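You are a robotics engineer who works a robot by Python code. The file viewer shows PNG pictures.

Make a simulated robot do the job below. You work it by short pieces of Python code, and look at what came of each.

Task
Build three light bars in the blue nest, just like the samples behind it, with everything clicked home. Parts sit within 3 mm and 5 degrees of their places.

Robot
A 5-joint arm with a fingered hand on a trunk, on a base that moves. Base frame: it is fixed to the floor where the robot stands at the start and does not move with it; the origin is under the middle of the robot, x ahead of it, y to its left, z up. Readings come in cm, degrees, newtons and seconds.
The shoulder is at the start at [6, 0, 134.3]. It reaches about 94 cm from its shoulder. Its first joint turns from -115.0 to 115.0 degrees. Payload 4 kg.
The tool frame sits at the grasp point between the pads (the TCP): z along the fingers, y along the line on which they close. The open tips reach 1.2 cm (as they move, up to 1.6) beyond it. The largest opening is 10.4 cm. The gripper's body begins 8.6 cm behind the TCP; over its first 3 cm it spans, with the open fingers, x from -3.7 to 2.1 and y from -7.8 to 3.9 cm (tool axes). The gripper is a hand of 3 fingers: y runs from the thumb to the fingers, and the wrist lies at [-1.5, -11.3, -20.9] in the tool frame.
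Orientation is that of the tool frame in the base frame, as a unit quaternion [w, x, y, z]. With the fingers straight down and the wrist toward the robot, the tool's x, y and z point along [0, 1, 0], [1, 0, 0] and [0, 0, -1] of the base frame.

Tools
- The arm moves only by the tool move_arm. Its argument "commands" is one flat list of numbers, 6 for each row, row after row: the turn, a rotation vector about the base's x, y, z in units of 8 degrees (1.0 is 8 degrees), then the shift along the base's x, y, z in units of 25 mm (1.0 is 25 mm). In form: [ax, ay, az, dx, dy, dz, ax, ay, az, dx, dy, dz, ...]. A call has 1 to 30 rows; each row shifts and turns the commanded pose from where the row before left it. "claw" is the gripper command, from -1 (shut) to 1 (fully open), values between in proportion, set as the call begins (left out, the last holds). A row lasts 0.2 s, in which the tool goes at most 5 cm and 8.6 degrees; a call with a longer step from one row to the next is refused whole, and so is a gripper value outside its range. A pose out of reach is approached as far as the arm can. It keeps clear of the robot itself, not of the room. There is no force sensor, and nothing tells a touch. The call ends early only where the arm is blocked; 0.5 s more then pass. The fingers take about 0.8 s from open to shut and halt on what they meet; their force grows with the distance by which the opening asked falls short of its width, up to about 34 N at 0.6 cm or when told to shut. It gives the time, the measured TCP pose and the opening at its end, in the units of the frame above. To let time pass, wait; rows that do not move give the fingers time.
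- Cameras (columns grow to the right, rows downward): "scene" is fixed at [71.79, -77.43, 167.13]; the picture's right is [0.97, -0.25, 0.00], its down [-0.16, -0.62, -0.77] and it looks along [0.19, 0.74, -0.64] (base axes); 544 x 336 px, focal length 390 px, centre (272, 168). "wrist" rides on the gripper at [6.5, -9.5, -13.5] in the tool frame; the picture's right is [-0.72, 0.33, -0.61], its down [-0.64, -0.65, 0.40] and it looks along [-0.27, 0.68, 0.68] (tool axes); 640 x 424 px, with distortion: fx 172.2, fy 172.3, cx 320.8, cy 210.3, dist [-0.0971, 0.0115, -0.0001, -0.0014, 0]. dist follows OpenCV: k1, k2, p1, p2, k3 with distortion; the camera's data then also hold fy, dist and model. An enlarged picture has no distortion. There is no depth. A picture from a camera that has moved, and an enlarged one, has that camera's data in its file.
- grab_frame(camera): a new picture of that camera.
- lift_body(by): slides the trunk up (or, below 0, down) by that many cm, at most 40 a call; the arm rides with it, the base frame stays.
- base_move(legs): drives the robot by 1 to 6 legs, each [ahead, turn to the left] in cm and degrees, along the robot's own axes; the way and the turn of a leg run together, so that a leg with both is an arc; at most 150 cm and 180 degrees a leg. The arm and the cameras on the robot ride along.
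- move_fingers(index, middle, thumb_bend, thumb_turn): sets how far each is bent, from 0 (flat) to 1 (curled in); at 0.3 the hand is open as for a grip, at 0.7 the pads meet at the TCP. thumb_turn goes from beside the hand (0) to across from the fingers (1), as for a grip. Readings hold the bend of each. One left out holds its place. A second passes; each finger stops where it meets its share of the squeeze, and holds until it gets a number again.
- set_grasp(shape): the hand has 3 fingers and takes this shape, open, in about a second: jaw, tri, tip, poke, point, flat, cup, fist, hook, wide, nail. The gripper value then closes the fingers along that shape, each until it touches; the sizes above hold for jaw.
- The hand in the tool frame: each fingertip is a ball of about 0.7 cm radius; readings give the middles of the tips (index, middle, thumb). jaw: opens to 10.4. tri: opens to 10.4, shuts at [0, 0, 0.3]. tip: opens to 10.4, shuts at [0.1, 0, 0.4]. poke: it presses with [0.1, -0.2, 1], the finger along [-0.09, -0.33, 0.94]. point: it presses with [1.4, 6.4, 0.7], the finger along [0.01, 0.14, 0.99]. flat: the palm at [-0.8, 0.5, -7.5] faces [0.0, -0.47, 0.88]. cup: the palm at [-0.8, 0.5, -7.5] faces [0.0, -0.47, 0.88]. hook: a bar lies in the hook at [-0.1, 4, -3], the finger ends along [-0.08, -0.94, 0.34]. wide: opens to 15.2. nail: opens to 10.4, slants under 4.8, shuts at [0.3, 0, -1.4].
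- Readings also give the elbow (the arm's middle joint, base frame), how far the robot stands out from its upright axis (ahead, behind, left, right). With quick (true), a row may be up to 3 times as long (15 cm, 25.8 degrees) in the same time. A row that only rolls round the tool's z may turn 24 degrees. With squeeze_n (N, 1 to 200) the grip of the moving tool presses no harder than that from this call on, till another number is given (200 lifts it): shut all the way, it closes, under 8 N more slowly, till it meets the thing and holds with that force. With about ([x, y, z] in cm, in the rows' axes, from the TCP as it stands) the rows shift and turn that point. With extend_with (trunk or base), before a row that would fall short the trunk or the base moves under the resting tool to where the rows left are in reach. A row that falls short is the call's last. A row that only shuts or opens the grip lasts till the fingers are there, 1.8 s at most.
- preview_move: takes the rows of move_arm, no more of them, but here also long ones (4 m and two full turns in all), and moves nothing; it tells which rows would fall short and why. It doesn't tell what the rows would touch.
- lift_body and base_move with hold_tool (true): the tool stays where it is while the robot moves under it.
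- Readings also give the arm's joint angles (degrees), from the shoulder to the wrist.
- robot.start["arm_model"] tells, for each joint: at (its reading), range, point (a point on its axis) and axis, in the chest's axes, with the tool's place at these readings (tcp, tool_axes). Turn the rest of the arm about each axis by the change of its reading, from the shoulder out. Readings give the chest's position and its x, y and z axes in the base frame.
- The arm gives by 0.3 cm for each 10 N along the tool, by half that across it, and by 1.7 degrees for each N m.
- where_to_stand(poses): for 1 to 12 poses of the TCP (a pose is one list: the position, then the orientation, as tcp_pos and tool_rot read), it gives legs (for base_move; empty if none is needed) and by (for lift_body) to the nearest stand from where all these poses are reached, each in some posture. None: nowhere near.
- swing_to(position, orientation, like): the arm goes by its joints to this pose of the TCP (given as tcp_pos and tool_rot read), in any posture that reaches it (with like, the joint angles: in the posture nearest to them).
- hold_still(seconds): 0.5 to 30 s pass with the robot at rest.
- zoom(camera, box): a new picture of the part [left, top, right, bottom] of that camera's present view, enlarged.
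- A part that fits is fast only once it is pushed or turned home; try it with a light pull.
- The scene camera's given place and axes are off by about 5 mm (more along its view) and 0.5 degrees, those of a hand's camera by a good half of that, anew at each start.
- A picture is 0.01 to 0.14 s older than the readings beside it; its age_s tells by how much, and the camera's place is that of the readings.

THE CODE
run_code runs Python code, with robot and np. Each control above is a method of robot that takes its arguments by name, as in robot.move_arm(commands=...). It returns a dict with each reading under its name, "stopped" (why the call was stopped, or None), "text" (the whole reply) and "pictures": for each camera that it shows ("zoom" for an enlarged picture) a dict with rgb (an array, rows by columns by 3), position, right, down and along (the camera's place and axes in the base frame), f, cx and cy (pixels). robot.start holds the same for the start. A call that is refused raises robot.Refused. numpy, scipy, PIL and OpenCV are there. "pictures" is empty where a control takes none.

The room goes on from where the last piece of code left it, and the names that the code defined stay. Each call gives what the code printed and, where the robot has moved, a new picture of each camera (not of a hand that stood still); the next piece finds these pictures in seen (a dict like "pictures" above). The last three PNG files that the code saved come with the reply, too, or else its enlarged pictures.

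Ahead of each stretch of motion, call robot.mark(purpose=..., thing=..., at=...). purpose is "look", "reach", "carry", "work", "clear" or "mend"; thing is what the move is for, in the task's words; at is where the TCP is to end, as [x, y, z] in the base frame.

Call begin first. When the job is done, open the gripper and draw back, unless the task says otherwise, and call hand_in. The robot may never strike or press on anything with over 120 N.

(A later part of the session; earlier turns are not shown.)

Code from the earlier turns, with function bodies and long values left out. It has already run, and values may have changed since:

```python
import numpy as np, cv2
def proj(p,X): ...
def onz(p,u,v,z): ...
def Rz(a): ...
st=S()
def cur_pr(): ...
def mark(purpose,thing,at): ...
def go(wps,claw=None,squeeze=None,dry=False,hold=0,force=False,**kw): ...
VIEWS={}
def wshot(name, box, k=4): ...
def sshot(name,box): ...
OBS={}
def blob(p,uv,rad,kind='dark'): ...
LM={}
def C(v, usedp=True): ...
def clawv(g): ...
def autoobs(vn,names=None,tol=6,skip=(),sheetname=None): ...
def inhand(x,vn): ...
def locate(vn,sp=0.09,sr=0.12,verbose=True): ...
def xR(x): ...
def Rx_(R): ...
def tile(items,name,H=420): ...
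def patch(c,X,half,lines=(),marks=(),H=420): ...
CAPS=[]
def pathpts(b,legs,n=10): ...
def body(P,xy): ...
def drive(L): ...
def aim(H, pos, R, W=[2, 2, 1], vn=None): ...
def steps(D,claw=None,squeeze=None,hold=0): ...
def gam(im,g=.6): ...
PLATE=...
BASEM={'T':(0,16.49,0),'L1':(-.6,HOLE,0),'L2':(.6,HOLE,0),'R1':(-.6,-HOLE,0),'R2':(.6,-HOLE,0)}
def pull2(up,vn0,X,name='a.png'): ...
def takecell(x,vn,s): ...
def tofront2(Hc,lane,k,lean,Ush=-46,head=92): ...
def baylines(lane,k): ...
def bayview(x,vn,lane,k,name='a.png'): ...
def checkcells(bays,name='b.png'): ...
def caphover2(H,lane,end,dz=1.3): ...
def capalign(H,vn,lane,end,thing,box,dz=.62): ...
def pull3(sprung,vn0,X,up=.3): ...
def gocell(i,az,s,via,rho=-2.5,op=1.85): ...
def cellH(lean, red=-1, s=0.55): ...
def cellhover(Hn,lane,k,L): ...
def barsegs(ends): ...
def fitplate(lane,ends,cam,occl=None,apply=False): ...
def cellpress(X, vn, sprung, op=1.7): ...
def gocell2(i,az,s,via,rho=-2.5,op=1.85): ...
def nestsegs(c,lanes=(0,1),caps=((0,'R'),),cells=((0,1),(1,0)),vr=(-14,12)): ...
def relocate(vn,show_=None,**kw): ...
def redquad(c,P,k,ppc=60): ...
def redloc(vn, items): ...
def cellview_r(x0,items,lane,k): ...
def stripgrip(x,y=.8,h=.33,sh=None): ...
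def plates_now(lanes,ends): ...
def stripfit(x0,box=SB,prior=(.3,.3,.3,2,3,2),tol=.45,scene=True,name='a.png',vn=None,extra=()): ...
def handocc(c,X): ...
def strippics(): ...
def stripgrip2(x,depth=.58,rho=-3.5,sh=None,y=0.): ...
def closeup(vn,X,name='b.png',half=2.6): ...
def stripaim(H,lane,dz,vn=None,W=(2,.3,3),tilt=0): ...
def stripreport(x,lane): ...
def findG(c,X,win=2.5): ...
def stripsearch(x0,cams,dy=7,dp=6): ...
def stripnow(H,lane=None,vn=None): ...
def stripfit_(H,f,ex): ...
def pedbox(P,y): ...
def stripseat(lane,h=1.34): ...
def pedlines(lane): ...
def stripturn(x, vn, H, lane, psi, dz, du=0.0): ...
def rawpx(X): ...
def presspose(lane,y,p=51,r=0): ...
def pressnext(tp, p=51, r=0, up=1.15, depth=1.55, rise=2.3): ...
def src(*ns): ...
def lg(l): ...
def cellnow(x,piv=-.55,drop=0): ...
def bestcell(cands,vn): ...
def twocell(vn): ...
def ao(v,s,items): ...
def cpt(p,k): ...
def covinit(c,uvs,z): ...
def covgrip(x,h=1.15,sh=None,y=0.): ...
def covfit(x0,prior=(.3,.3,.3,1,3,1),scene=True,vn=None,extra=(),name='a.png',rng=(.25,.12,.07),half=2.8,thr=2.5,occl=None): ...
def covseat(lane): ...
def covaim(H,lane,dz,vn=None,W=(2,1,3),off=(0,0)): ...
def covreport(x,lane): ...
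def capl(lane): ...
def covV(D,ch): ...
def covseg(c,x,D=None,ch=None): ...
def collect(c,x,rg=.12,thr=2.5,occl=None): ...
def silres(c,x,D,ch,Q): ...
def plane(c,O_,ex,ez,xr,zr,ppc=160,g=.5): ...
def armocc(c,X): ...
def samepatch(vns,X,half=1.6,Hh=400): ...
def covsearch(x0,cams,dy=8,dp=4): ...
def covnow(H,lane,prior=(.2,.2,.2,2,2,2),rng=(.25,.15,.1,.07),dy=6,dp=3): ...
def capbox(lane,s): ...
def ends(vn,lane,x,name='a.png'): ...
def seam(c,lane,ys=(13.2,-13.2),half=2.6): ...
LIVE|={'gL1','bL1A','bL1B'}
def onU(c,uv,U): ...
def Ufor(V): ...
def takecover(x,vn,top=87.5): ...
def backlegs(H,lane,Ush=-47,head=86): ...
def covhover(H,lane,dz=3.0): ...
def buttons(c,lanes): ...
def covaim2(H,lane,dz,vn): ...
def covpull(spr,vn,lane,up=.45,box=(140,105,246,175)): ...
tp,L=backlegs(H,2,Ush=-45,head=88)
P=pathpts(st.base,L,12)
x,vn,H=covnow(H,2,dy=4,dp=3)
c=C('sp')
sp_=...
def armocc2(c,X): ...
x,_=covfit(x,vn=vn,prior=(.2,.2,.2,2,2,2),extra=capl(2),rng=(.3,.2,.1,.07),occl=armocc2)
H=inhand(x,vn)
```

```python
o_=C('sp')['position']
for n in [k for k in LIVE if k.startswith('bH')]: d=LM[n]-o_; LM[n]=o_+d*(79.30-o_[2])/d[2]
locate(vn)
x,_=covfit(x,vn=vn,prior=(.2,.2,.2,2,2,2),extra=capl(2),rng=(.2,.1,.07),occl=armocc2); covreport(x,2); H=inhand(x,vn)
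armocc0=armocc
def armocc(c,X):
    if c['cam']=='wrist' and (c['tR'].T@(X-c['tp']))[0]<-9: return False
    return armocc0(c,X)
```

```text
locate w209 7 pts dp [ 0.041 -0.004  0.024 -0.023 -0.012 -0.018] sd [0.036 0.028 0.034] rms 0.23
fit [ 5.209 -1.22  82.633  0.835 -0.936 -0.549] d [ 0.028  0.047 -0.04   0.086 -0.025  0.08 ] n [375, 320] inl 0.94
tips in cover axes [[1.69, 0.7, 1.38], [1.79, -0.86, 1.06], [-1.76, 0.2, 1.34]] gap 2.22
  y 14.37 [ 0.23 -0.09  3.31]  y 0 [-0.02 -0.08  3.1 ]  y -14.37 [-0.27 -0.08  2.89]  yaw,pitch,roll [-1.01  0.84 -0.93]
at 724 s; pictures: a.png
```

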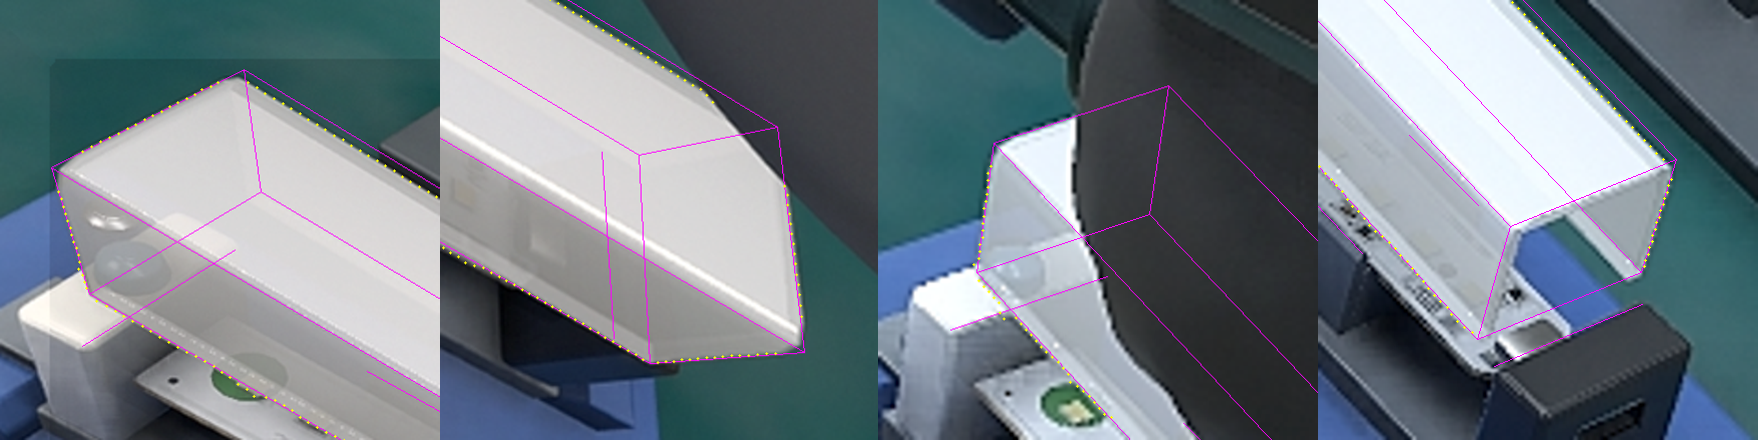

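```python
mark('work','cover',st.p+[0,0,-3.1])
t,pr=aim(H,covseat(2)+[0,-.03,2.55],Rz(PLATE[2][5]+.05),W=[.1,1,3],vn=vn)
go([(t,*pr)],v=.4,w=.8,acc=.4,hold=1)
x,vn,H=covnow(H,2,dy=2,dp=2)
```

```text
aim [ 5.231 -1.132 83.653] [50.869 21.85 ] turn left [-0.233 -0.001 -0.   ]
go 3 rows: tcp [ 5.272 -1.173 83.61 ] err [ 0.01  -0.122 -0.057] [-0.076 -0.398  0.097] gap 2.22 stop None
["joints allow a turn about the tool's z of: [0.0, 0.0]"]
locate w210 7 pts dp [-0.031  0.063  0.101 -0.018 -0.008  0.079] sd [0.036 0.029 0.034] rms 0.25
search (np.float64(0.10000000000000053), np.float64(-0.5))
fit [ 5.239 -1.156 82.003 -0.277  0.368  0.741] d [-0.021  0.005  0.003  0.46   0.801 -0.061] n [367, 328] inl 0.89
tips in cover axes [[1.69, 0.7, 1.4], [1.79, -0.86, 1.08], [-1.75, 0.2, 1.32]] gap 2.22
  y 14.37 [-0.06 -0.02  2.4 ]  y 0 [ 0.01 -0.02  2.47]  y -14.37 [ 0.08 -0.02  2.54]  yaw,pitch,roll [ 0.28 -0.27  0.37]
dH [-0.003 -0.021 -0.004] [ 0.782 -0.029  0.149]
at 725 s; pictures: scene, wrist, a.png
```

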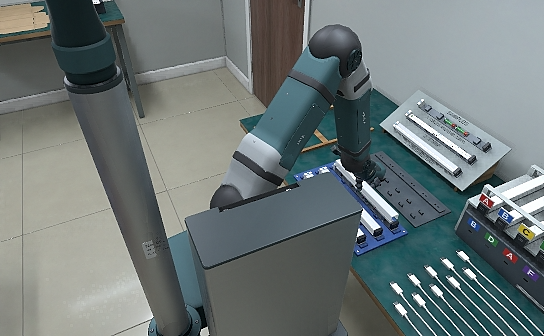

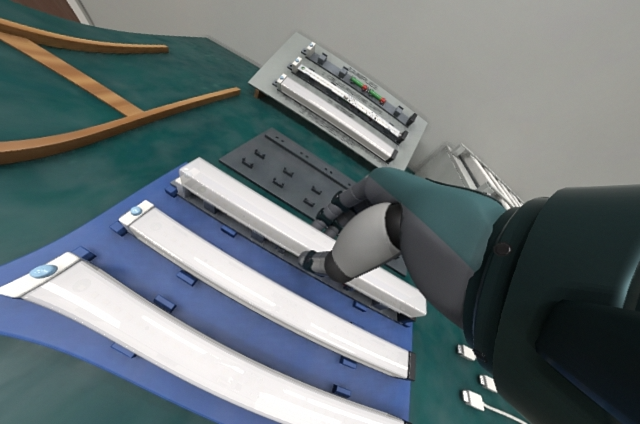

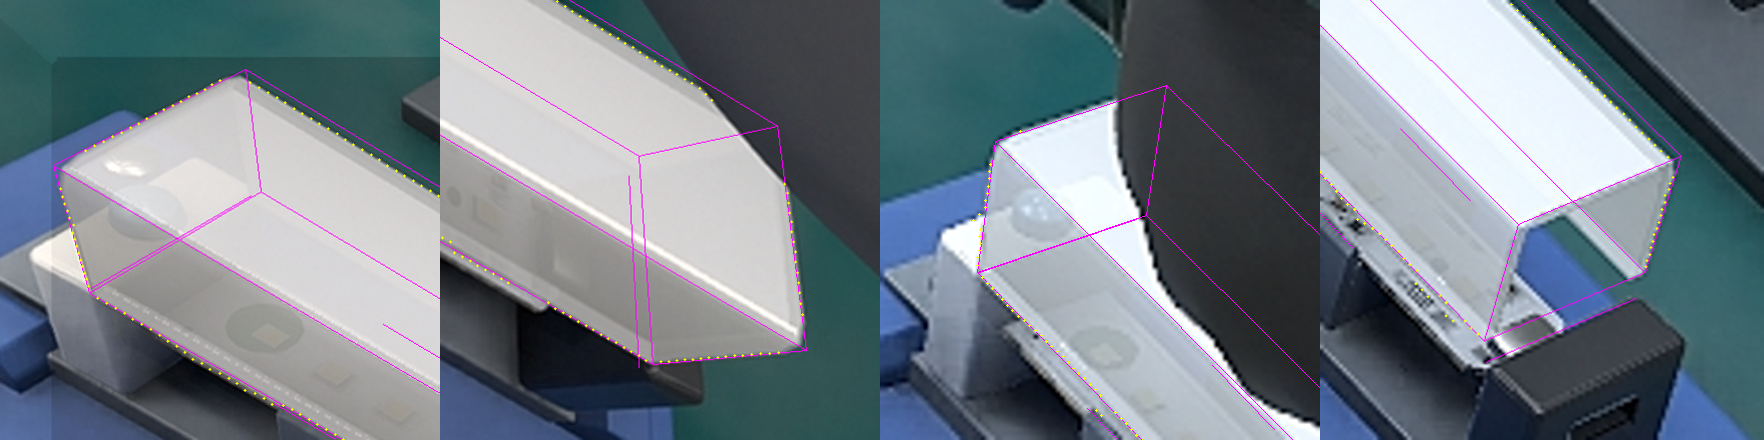

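```python
steps([(0,-.02,-.25),(0,0,-.3),(0,0,-.25)],hold=1)
x,vn,H=covnow(H,2,dy=2,dp=3)
```

```text
steps: tcp [ 5.21 -1.13 82.74] moved [-0.063  0.043 -0.87 ] asked [ 0.   -0.02 -0.8 ] gap 2.14 None t 726.0
locate w211 7 pts dp [ 0.016  0.045  0.142 -0.02  -0.057  0.053] sd [0.036 0.027 0.036] rms 0.29
search (np.float64(0.10000000000000053), np.float64(2.0))
fit [ 5.237 -1.139 81.224  1.826  0.676  0.715] d [-0.011 -0.008 -0.012  0.104  0.346 -0.073] n [387, 323] inl 0.98
tips in cover axes [[1.7, 0.72, 1.39], [1.71, -0.99, 1.13], [-1.75, 0.22, 1.31]] gap 2.14
  y 14.37 [-0.05 -0.01  2.15]  y 0 [ 0.01 -0.    1.69]  y -14.37 [0.07 0.01 1.23]  yaw,pitch,roll [0.24 1.83 0.66]
dH [ 0.027 -0.011  0.018] [0.332 2.11  0.09 ]
at 726 s; pictures: scene, wrist, a.png
```

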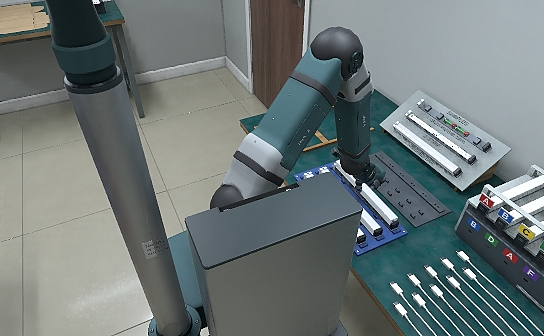

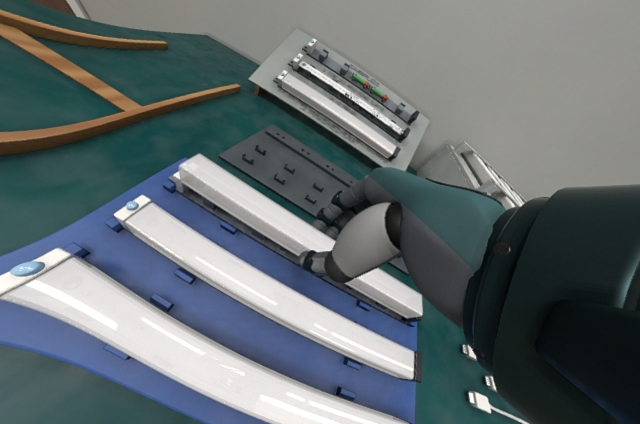

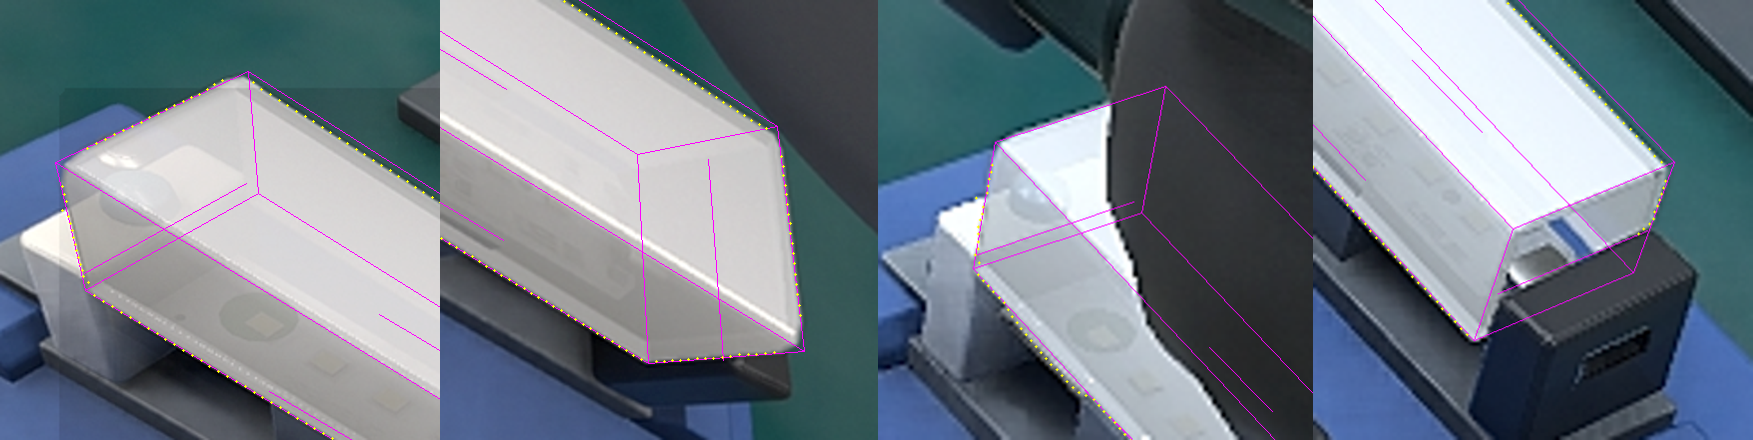

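```python
steps([(0,-.14,0.03)],hold=1)
x,vn,H=covnow(H,2,dy=2,dp=3)
```

```text
steps: tcp [ 5.22  -1.234 82.78 ] moved [ 0.01  -0.104  0.04 ] asked [ 0.   -0.14  0.03] gap 2.14 None t 726.5
locate w212 7 pts dp [-0.026  0.063  0.103  0.011 -0.078  0.018] sd [0.036 0.027 0.035] rms 0.28
search (np.float64(0.10000000000000053), np.float64(-0.5))
fit [ 5.28  -1.246 81.225  1.266  0.492  0.689] d [ 0.006  0.007 -0.004  0.053 -0.177 -0.07 ] n [388, 323] inl 0.99
tips in cover axes [[1.7, 0.71, 1.4], [1.71, -1.0, 1.12], [-1.75, 0.21, 1.32]] gap 2.14
  y 14.37 [-0.   -0.11  2.01]  y 0 [ 0.05 -0.11  1.69]  y -14.37 [ 0.11 -0.1   1.38]  yaw,pitch,roll [0.22 1.27 0.48]
dH [-0.004  0.006  0.004] [-0.167 -0.448 -0.08 ]
at 727 s; pictures: scene, wrist, a.png
```

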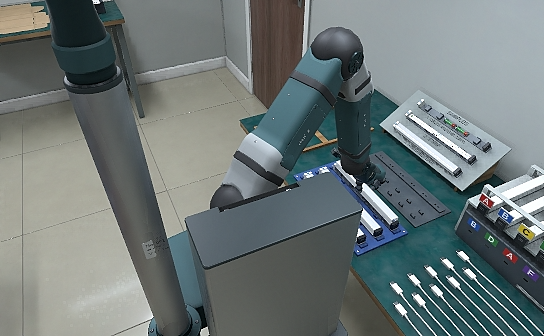

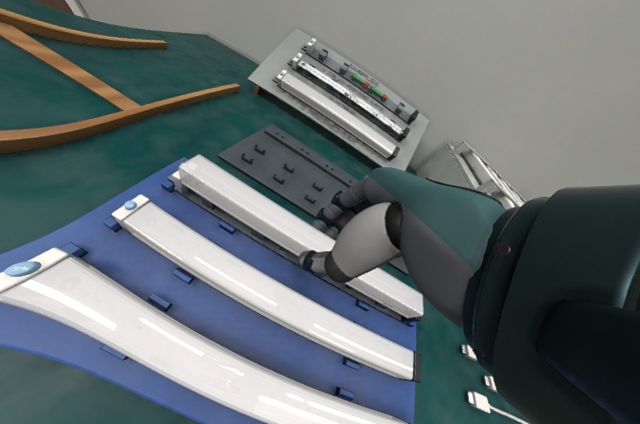

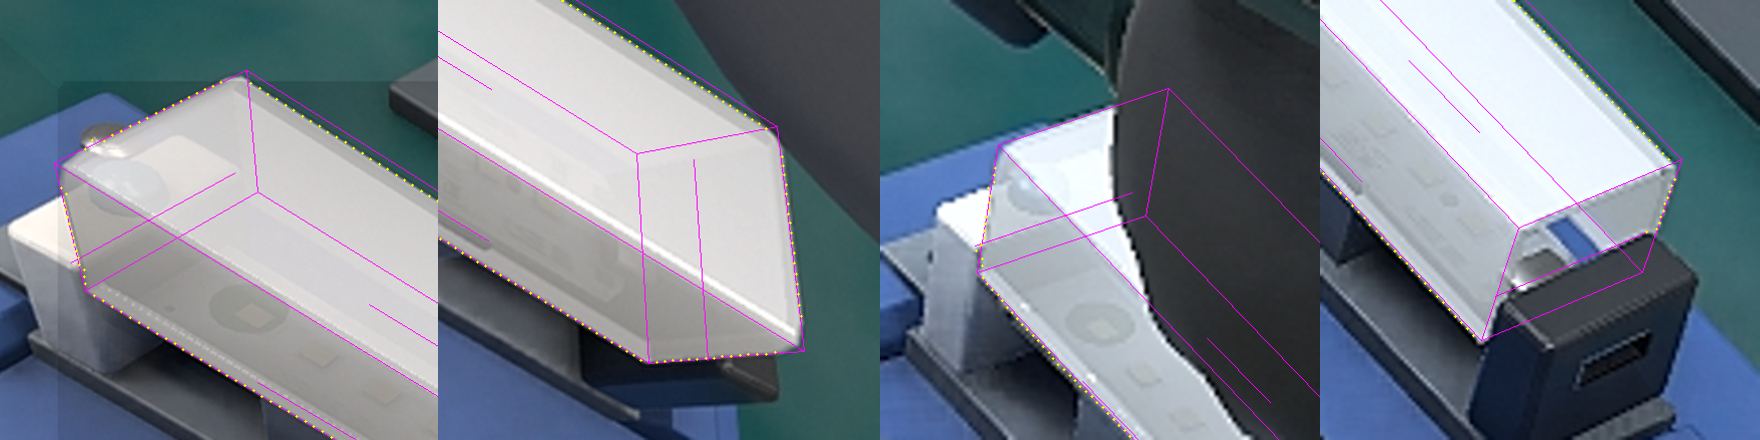

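```python
steps([(-.02,0.02,-.3),(0,0,-.3)],hold=1)
x,vn,H=covnow(H,2,dy=2,dp=3)
```

```text
steps: tcp [ 5.29 -1.34 82.1 ] moved [ 0.071 -0.106 -0.68 ] asked [-0.02  0.02 -0.6 ] gap 2.14 None t 727.2
locate w213 7 pts dp [-0.067 -0.036 -0.005 -0.071 -0.079  0.11 ] sd [0.036 0.027 0.034] rms 0.36
search (np.float64(-0.24999999999999956), np.float64(0.5))
fit [ 5.265 -1.288 80.629  1.646  0.201  0.609] d [ 0.002  0.002  0.003 -0.12  -0.333  0.188] n [387, 318] inl 0.99
tips in cover axes [[1.7, 0.71, 1.38], [1.72, -1.0, 1.12], [-1.75, 0.21, 1.33]] gap 2.14
  y 14.37 [ 0.   -0.16  1.51]  y 0 [ 0.04 -0.15  1.1 ]  y -14.37 [ 0.07 -0.14  0.69]  yaw,pitch,roll [0.14 1.65 0.19]
dH [ 0.012  0.002 -0.001] [-0.334  0.374 -0.01 ]
at 727 s; pictures: scene, wrist, a.png
```

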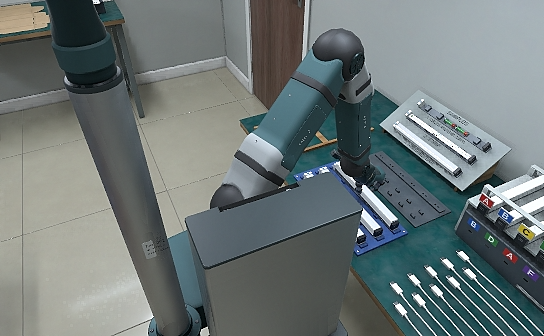

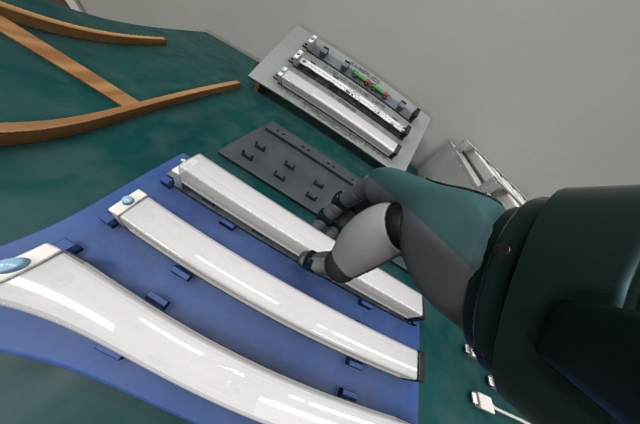

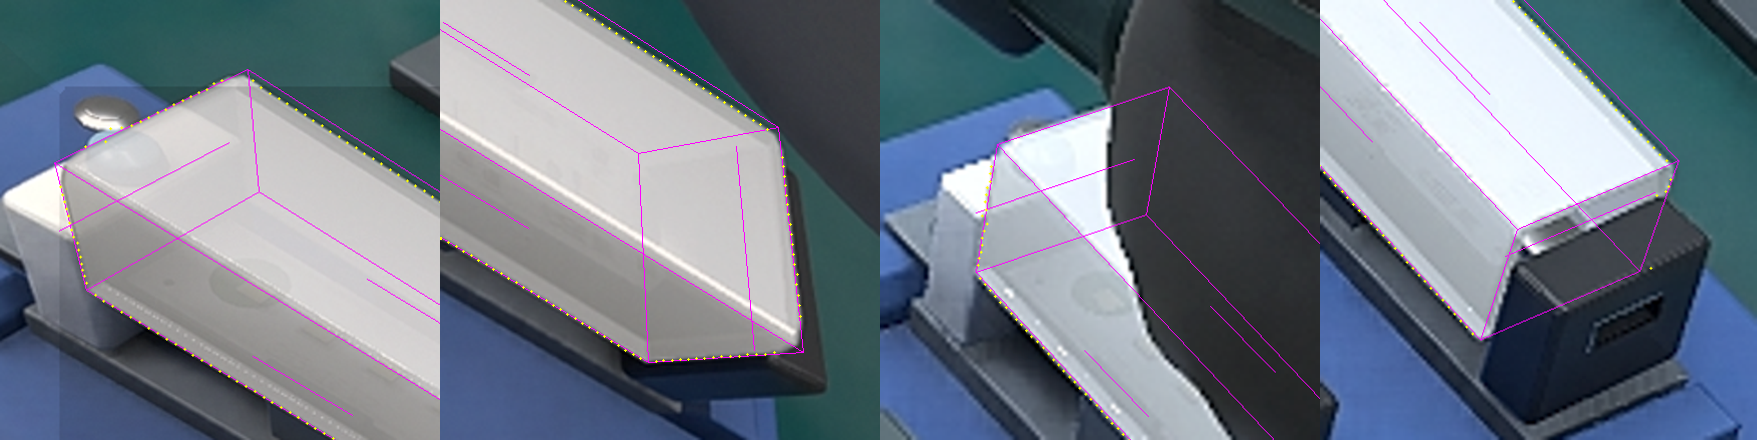

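```python
steps([(-.02,0.06,-.25),(0,0.02,-.25)],hold=1)
x,vn,H=covnow(H,2,dy=2,dp=3)
```

```text
steps: tcp [ 5.331 -1.185 81.61 ] moved [ 0.041  0.155 -0.49 ] asked [-0.02  0.08 -0.5 ] gap 2.14 None t 728.0
locate w214 7 pts dp [-0.006 -0.038 -0.054 -0.003  0.002  0.04 ] sd [0.035 0.027 0.033] rms 0.27
search (np.float64(-0.24999999999999956), np.float64(0.0))
fit [ 5.319 -1.217 80.182  1.334 -0.023  0.337] d [-0.006 -0.028  0.004 -0.375 -0.207 -0.08 ] n [387, 317] inl 1.00
tips in cover axes [[1.71, 0.74, 1.38], [1.73, -0.97, 1.1], [-1.74, 0.22, 1.33]] gap 2.14
  y 14.37 [ 0.12 -0.08  0.99]  y 0 [ 0.09 -0.08  0.65]  y -14.37 [ 0.06 -0.07  0.32]  yaw,pitch,roll [-0.13  1.33 -0.03]
dH [-0.026 -0.006 -0.011] [-0.266 -0.381  0.272]
at 728 s; pictures: scene, wrist, a.png
```

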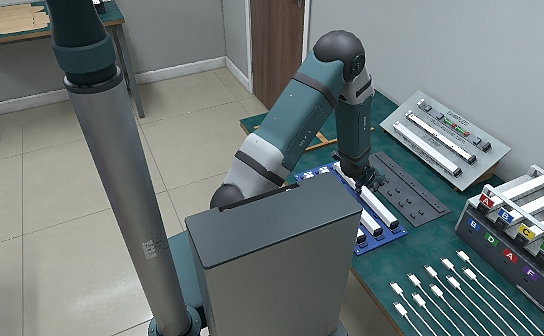

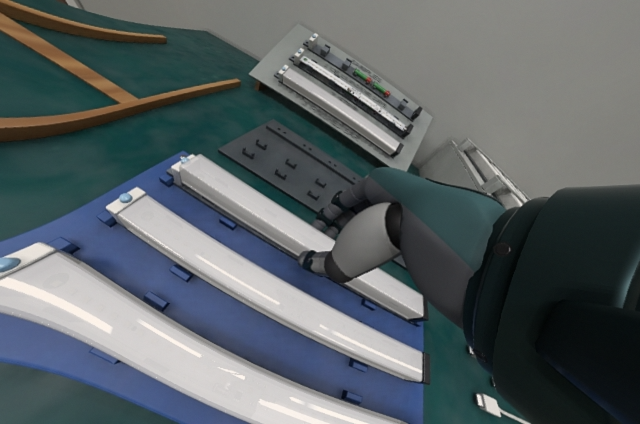

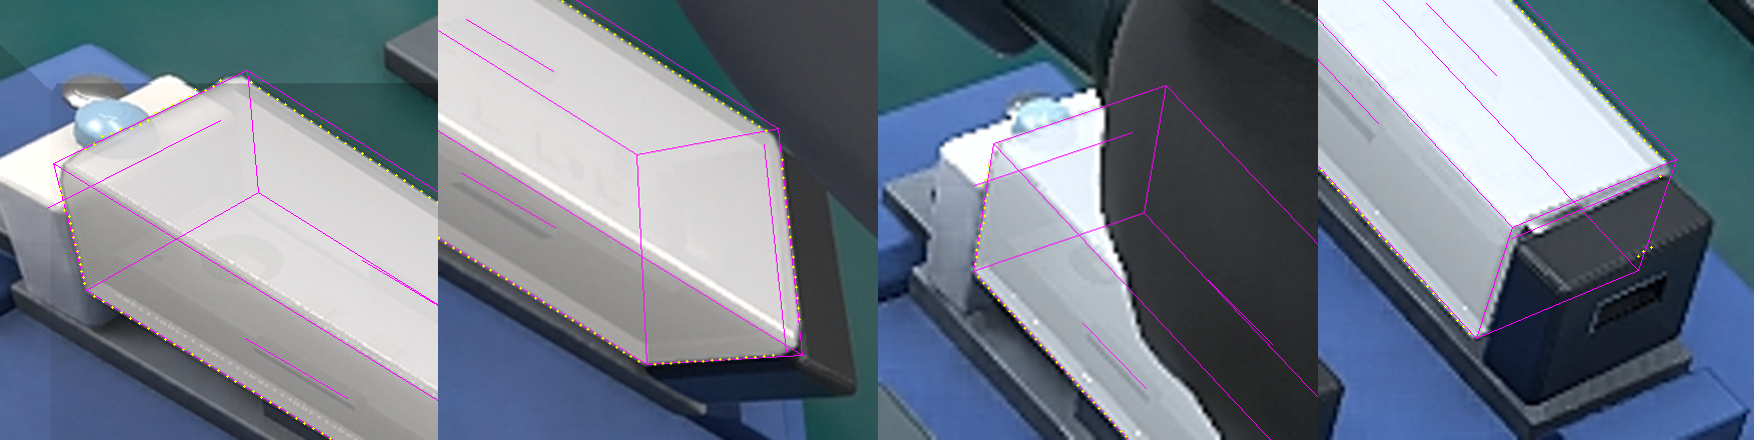

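```python
steps([(-.07,0.02,-.18),(-.02,0,-.15)],hold=1)
x,vn,H=covnow(H,2,dy=2,dp=3)
```

```text
steps: tcp [ 5.335 -1.165 81.38 ] moved [ 0.004  0.02  -0.23 ] asked [-0.09  0.02 -0.33] gap 2.14 None t 728.8
locate w215 8 pts dp [ 0.025 -0.042  0.075 -0.    -0.026 -0.014] sd [0.036 0.027 0.034] rms 1.41
dropped ['bH3a']
locate w215 7 pts dp [ 0.081 -0.034  0.049 -0.003 -0.016  0.011] sd [0.035 0.027 0.033] rms 0.31
search (np.float64(0.10000000000000053), np.float64(0.0))
fit [ 5.245 -1.165 79.86   0.957  0.55   0.36 ] d [ 0.004  0.019 -0.01  -0.401  0.569 -0.105] n [388, 316] inl 0.99
tips in cover axes [[1.69, 0.71, 1.41], [1.85, -0.77, 1.06], [-1.75, 0.19, 1.33]] gap 2.14
  y 14.37 [ 0.05 -0.03  0.57]  y 0 [ 0.02 -0.03  0.33]  y -14.37 [-0.01 -0.02  0.09]  yaw,pitch,roll [-0.11  0.96  0.55]
dH [0.017 0.004 0.014] [ 0.556 -0.393  0.136]
at 729 s; pictures: scene, wrist, a.png
```

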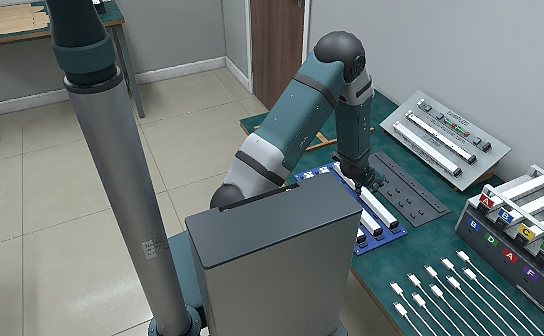

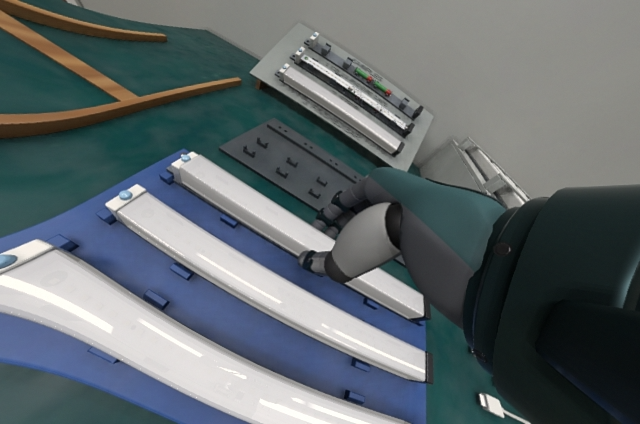

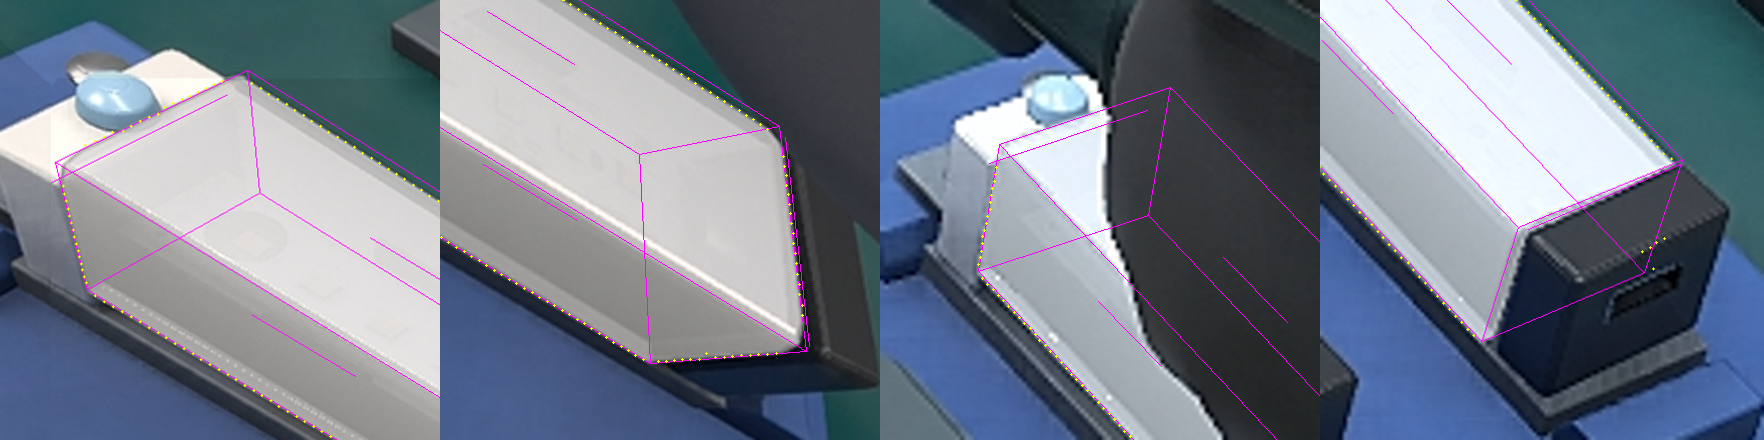

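```python
z0=st.p[2]
steps([(0,0,-.35),(0,0,-.4),(0,0,-.4),(0,0,-.35)],claw=-1,squeeze=28,hold=2)
spr=st.p[2]-(z0-1.5); print('sprung',spr)
x,vn,H=covnow(H,2,dy=2,dp=3)
```

```text
steps: tcp [ 5.296 -1.106 81.   ] moved [-0.039  0.059 -0.38 ] asked [ 0.   0.  -1.5] gap 2.06 None t 730.1
sprung 1.1200000000000045
locate w216 7 pts dp [ 0.078 -0.016  0.073  0.015 -0.084  0.099] sd [0.035 0.027 0.033] rms 0.31
search (np.float64(-0.9499999999999997), np.float64(-1.0))
fit [ 5.228 -1.258 79.638  0.301  0.94   0.293] d [-0.03  -0.19   0.187  0.187  0.996  0.797] n [376, 284] inl 0.99
tips in cover axes [[1.68, 0.64, 1.32], [1.79, -0.83, 0.88], [-1.69, 0.34, 1.08]] gap 2.06
  y 14.37 [ 0.04 -0.12  0.18]  y 0 [-0.   -0.12  0.11]  y -14.37 [-0.04 -0.12  0.03]  yaw,pitch,roll [-0.18  0.3   0.94]
dH [-0.158 -0.029 -0.232] [ 0.961 -0.808  0.368]
at 730 s; pictures: scene, wrist, a.png
```

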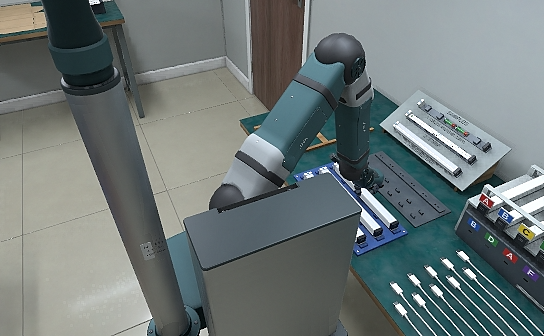

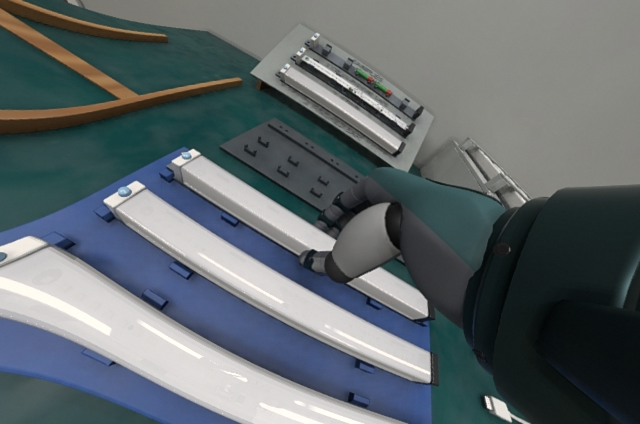

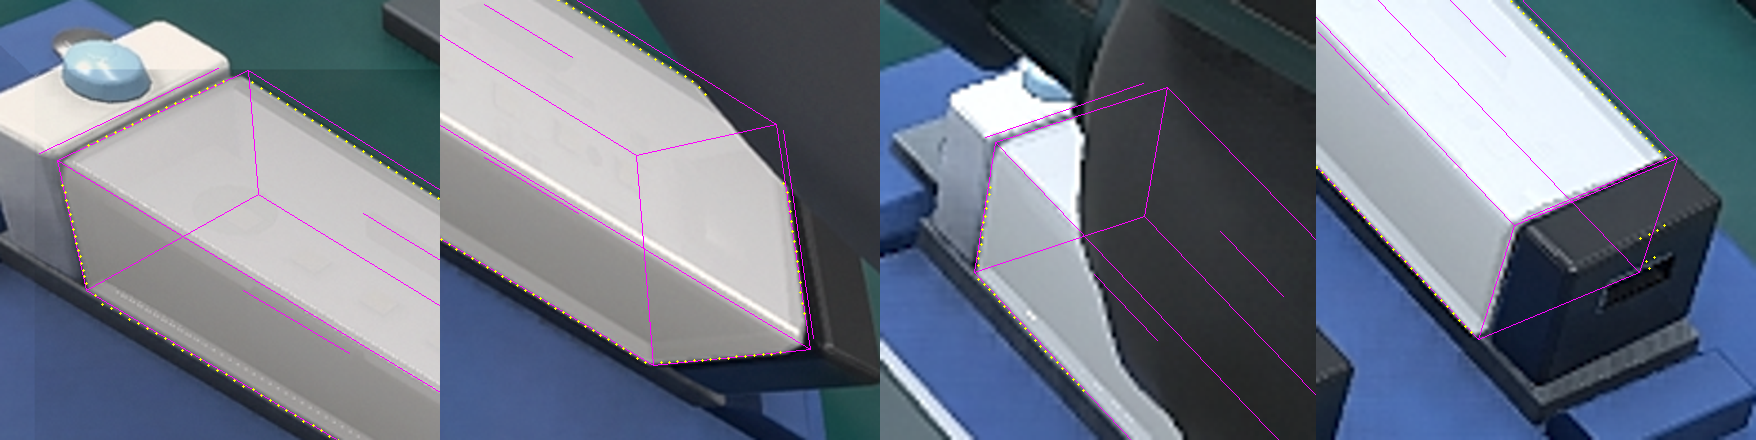

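```python
box=[130,128,236,198]
wshot(vn+'e',box,6)['pose']=vn
covpull(spr,vn,2,.45,box)
```

```text
steps: tcp [ 5.141 -1.218 81.34 ] moved [-0.155 -0.112  0.34 ] asked [0.   0.   1.57] gap 2.05 None t 731.1
at 731 s; pictures: scene, wrist, a.png, b.png
```

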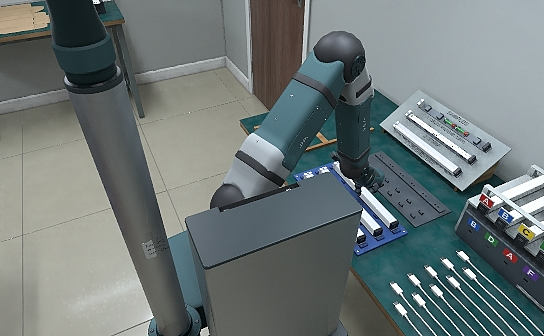

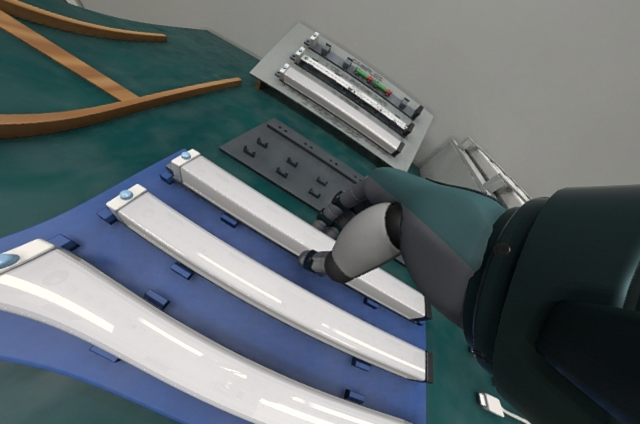

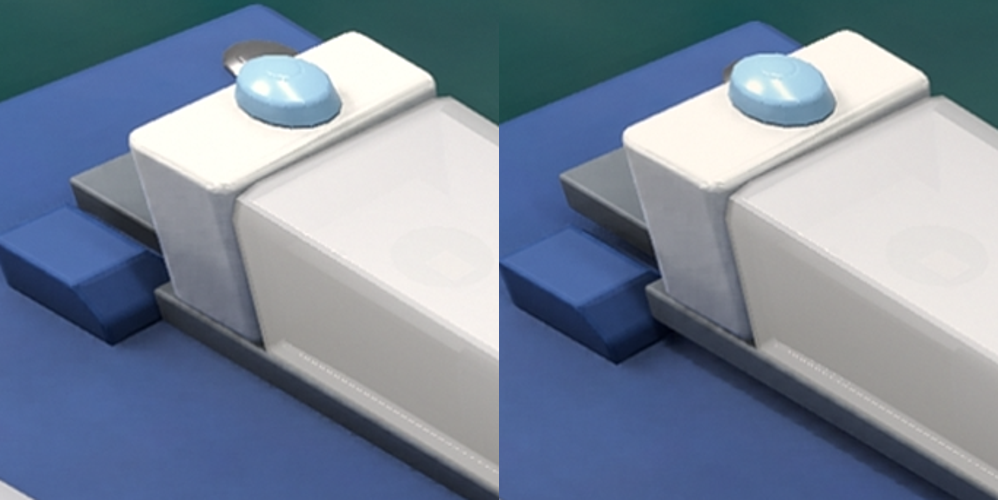

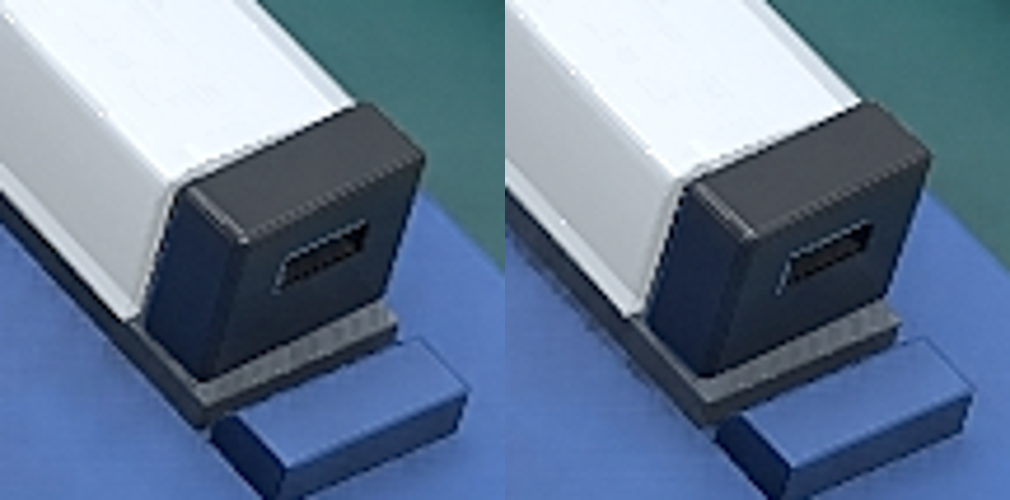

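```python
steps([(0.05,0.03,-.16),(0.03,0,-.14)],hold=1)
wshot('pt2',list(box),6)
P=PLATE[2]; Rp=xR(P); XR=P[:3]+Rp@[0,-14.6,.7]; XL=P[:3]+Rp@[-.6,14.9,.7]
c0=C(vn+'e'); c1=dict(c0); c1['rgb']=VIEWS['pt2']['rgb']
tile([gam(patch(c_,XL,2.6,H=500),1.0) for c_ in(c0,c1)],'a.png',500)
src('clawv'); print(cur_pr(), st.r['text'])
```

```text
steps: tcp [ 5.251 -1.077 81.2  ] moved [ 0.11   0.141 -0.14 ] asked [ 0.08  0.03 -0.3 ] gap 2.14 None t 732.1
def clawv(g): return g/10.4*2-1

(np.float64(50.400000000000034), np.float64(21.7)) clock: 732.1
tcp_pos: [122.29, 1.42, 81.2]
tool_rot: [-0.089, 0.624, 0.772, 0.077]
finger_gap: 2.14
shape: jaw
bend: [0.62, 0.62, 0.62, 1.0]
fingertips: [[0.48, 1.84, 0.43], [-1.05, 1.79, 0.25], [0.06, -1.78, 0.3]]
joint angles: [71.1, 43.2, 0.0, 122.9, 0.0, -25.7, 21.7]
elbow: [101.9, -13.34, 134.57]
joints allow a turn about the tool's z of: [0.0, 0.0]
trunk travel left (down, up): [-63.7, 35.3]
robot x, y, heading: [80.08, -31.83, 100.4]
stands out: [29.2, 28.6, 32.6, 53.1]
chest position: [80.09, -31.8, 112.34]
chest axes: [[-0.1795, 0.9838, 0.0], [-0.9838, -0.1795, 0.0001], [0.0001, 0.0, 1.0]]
at 732 s; pictures: scene, wrist, a.png
```

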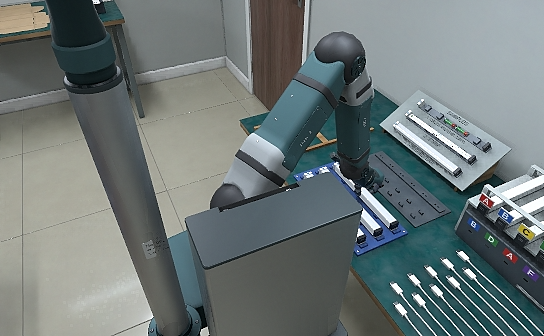

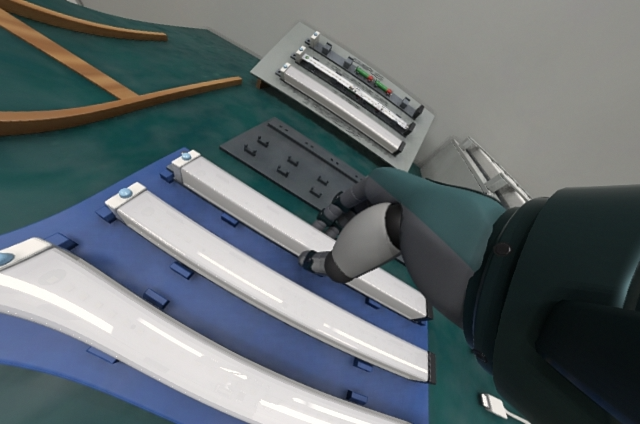

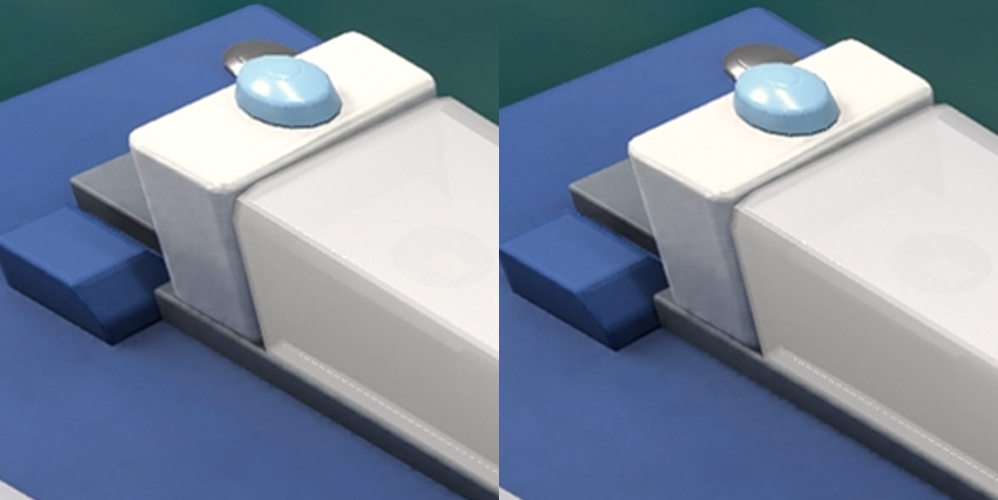

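```python
p0,r0=cur_pr(); tgt=np.array([-6,-1,99.])
mark('clear','cover',tgt)
steps([(0,0,0)],claw=clawv(3.5),squeeze=34,hold=1)
q=st.p.copy()
go([(q+[0,0,1.5],p0,r0,1.2),(q+[0,0,5],p0,r0)])
go([(q+[-2,0,10],p0,r0),(tgt,p0,r0)],claw=1)
```

```text
steps: tcp [ 5.251 -1.077 81.17 ] moved [ 0.    0.   -0.03] asked [0 0 0] gap 3.49 None t 733.2
go 4 rows: tcp [ 5.351 -1.291 86.15 ] err [ 0.1   -0.214 -0.02 ] [-0.13   0.077 -0.006] gap 3.49 stop None
["joints allow a turn about the tool's z of: [0.0, 0.0]"]
go 6 rows: tcp [-6.081 -0.736 98.8  ] err [-0.081  0.264 -0.2  ] [ 0.236 -0.063  0.091] gap 9.61 stop None
["joints allow a turn about the tool's z of: [0.0, 0.0]"]
at 736 s; pictures: scene, wrist
```

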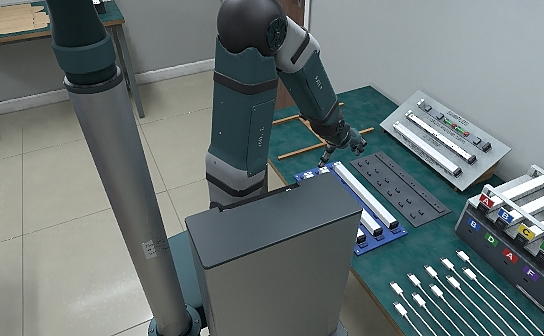

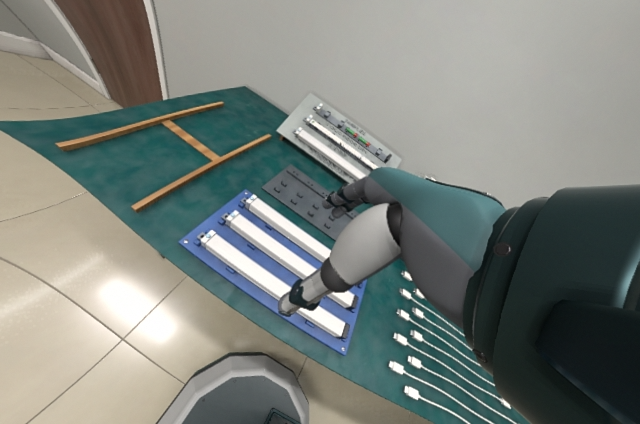

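```python
z1=robot.zoom(camera='wrist',box=[170,180,380,365])['pictures']['zoom']['rgb']
z2=robot.zoom(camera='scene',box=[285,80,515,265])['pictures']['zoom']['rgb']
from PIL import Image
Image.fromarray(z1).save('a.png'); Image.fromarray(z2).save('b.png')
c=C(sshot('sp',[290,150,420,260]))
tile(seam(c,2),'c.png',440)
```

```text
at 740 s; pictures: a.png, b.png, c.png
```

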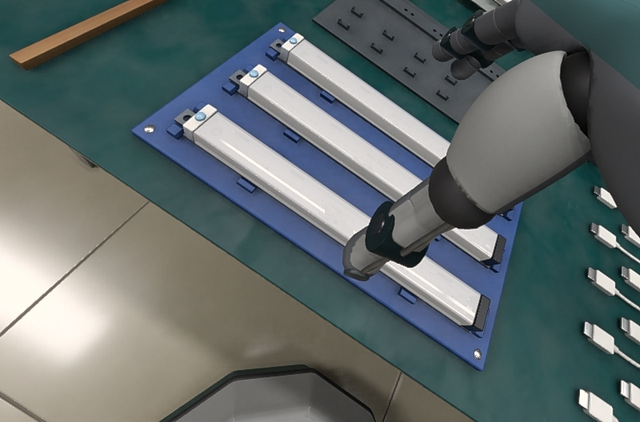

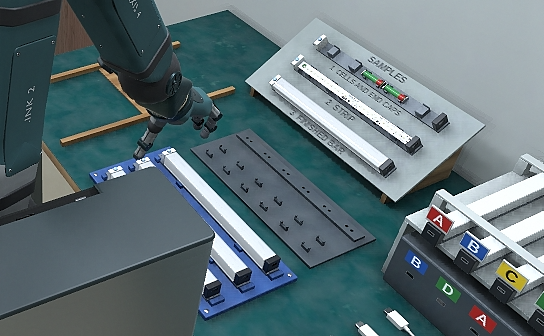

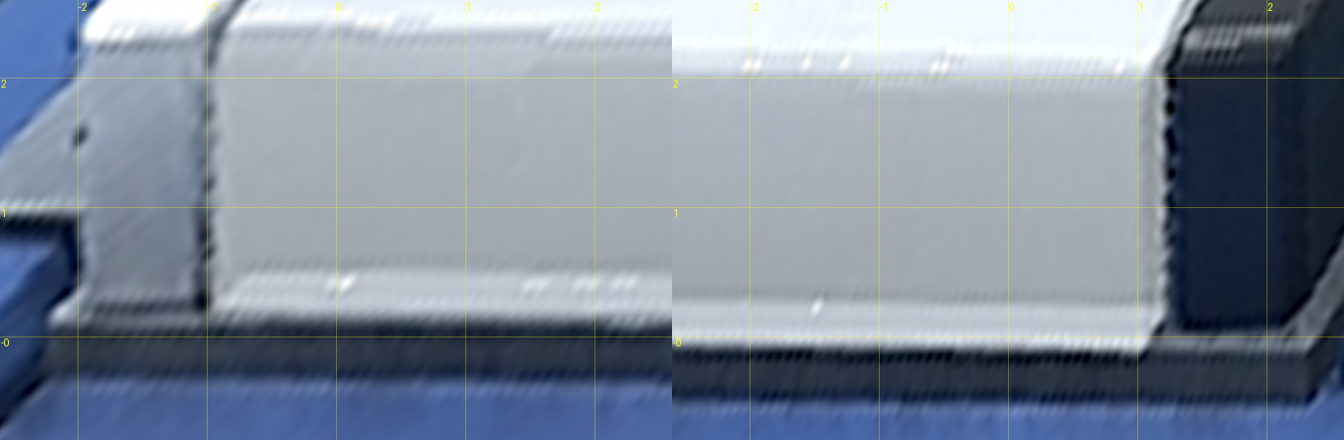

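```python
try:
    print(plates_now((2,),{2:'RL'}))
except Exception as e: print('ERR',e)
z1=robot.zoom(camera='wrist',box=[180,185,290,265])['pictures']['zoom']['rgb']
z2=robot.zoom(camera='scene',box=[340,205,420,258])['pictures']['zoom']['rgb']
z3=robot.zoom(camera='wrist',box=[285,270,385,350])['pictures']['zoom']['rgb']
up=lambda a,k: np.array(Image.fromarray(a).resize((int(a.shape[1]*k),int(a.shape[0]*k)),Image.LANCZOS))
Image.fromarray(up(z1,1.7)).save('a.png'); Image.fromarray(up(z2,2)).save('b.png'); Image.fromarray(up(z3,1.7)).save('c.png')
```

```text
2 [ 0.011  0.019  0.     0.    -0.    -0.333]
{2: array([ 5.238, -1.119, 79.53 ,  0.   ,  0.   ,  0.133])}
at 744 s; pictures: a.png, b.png, c.png
```

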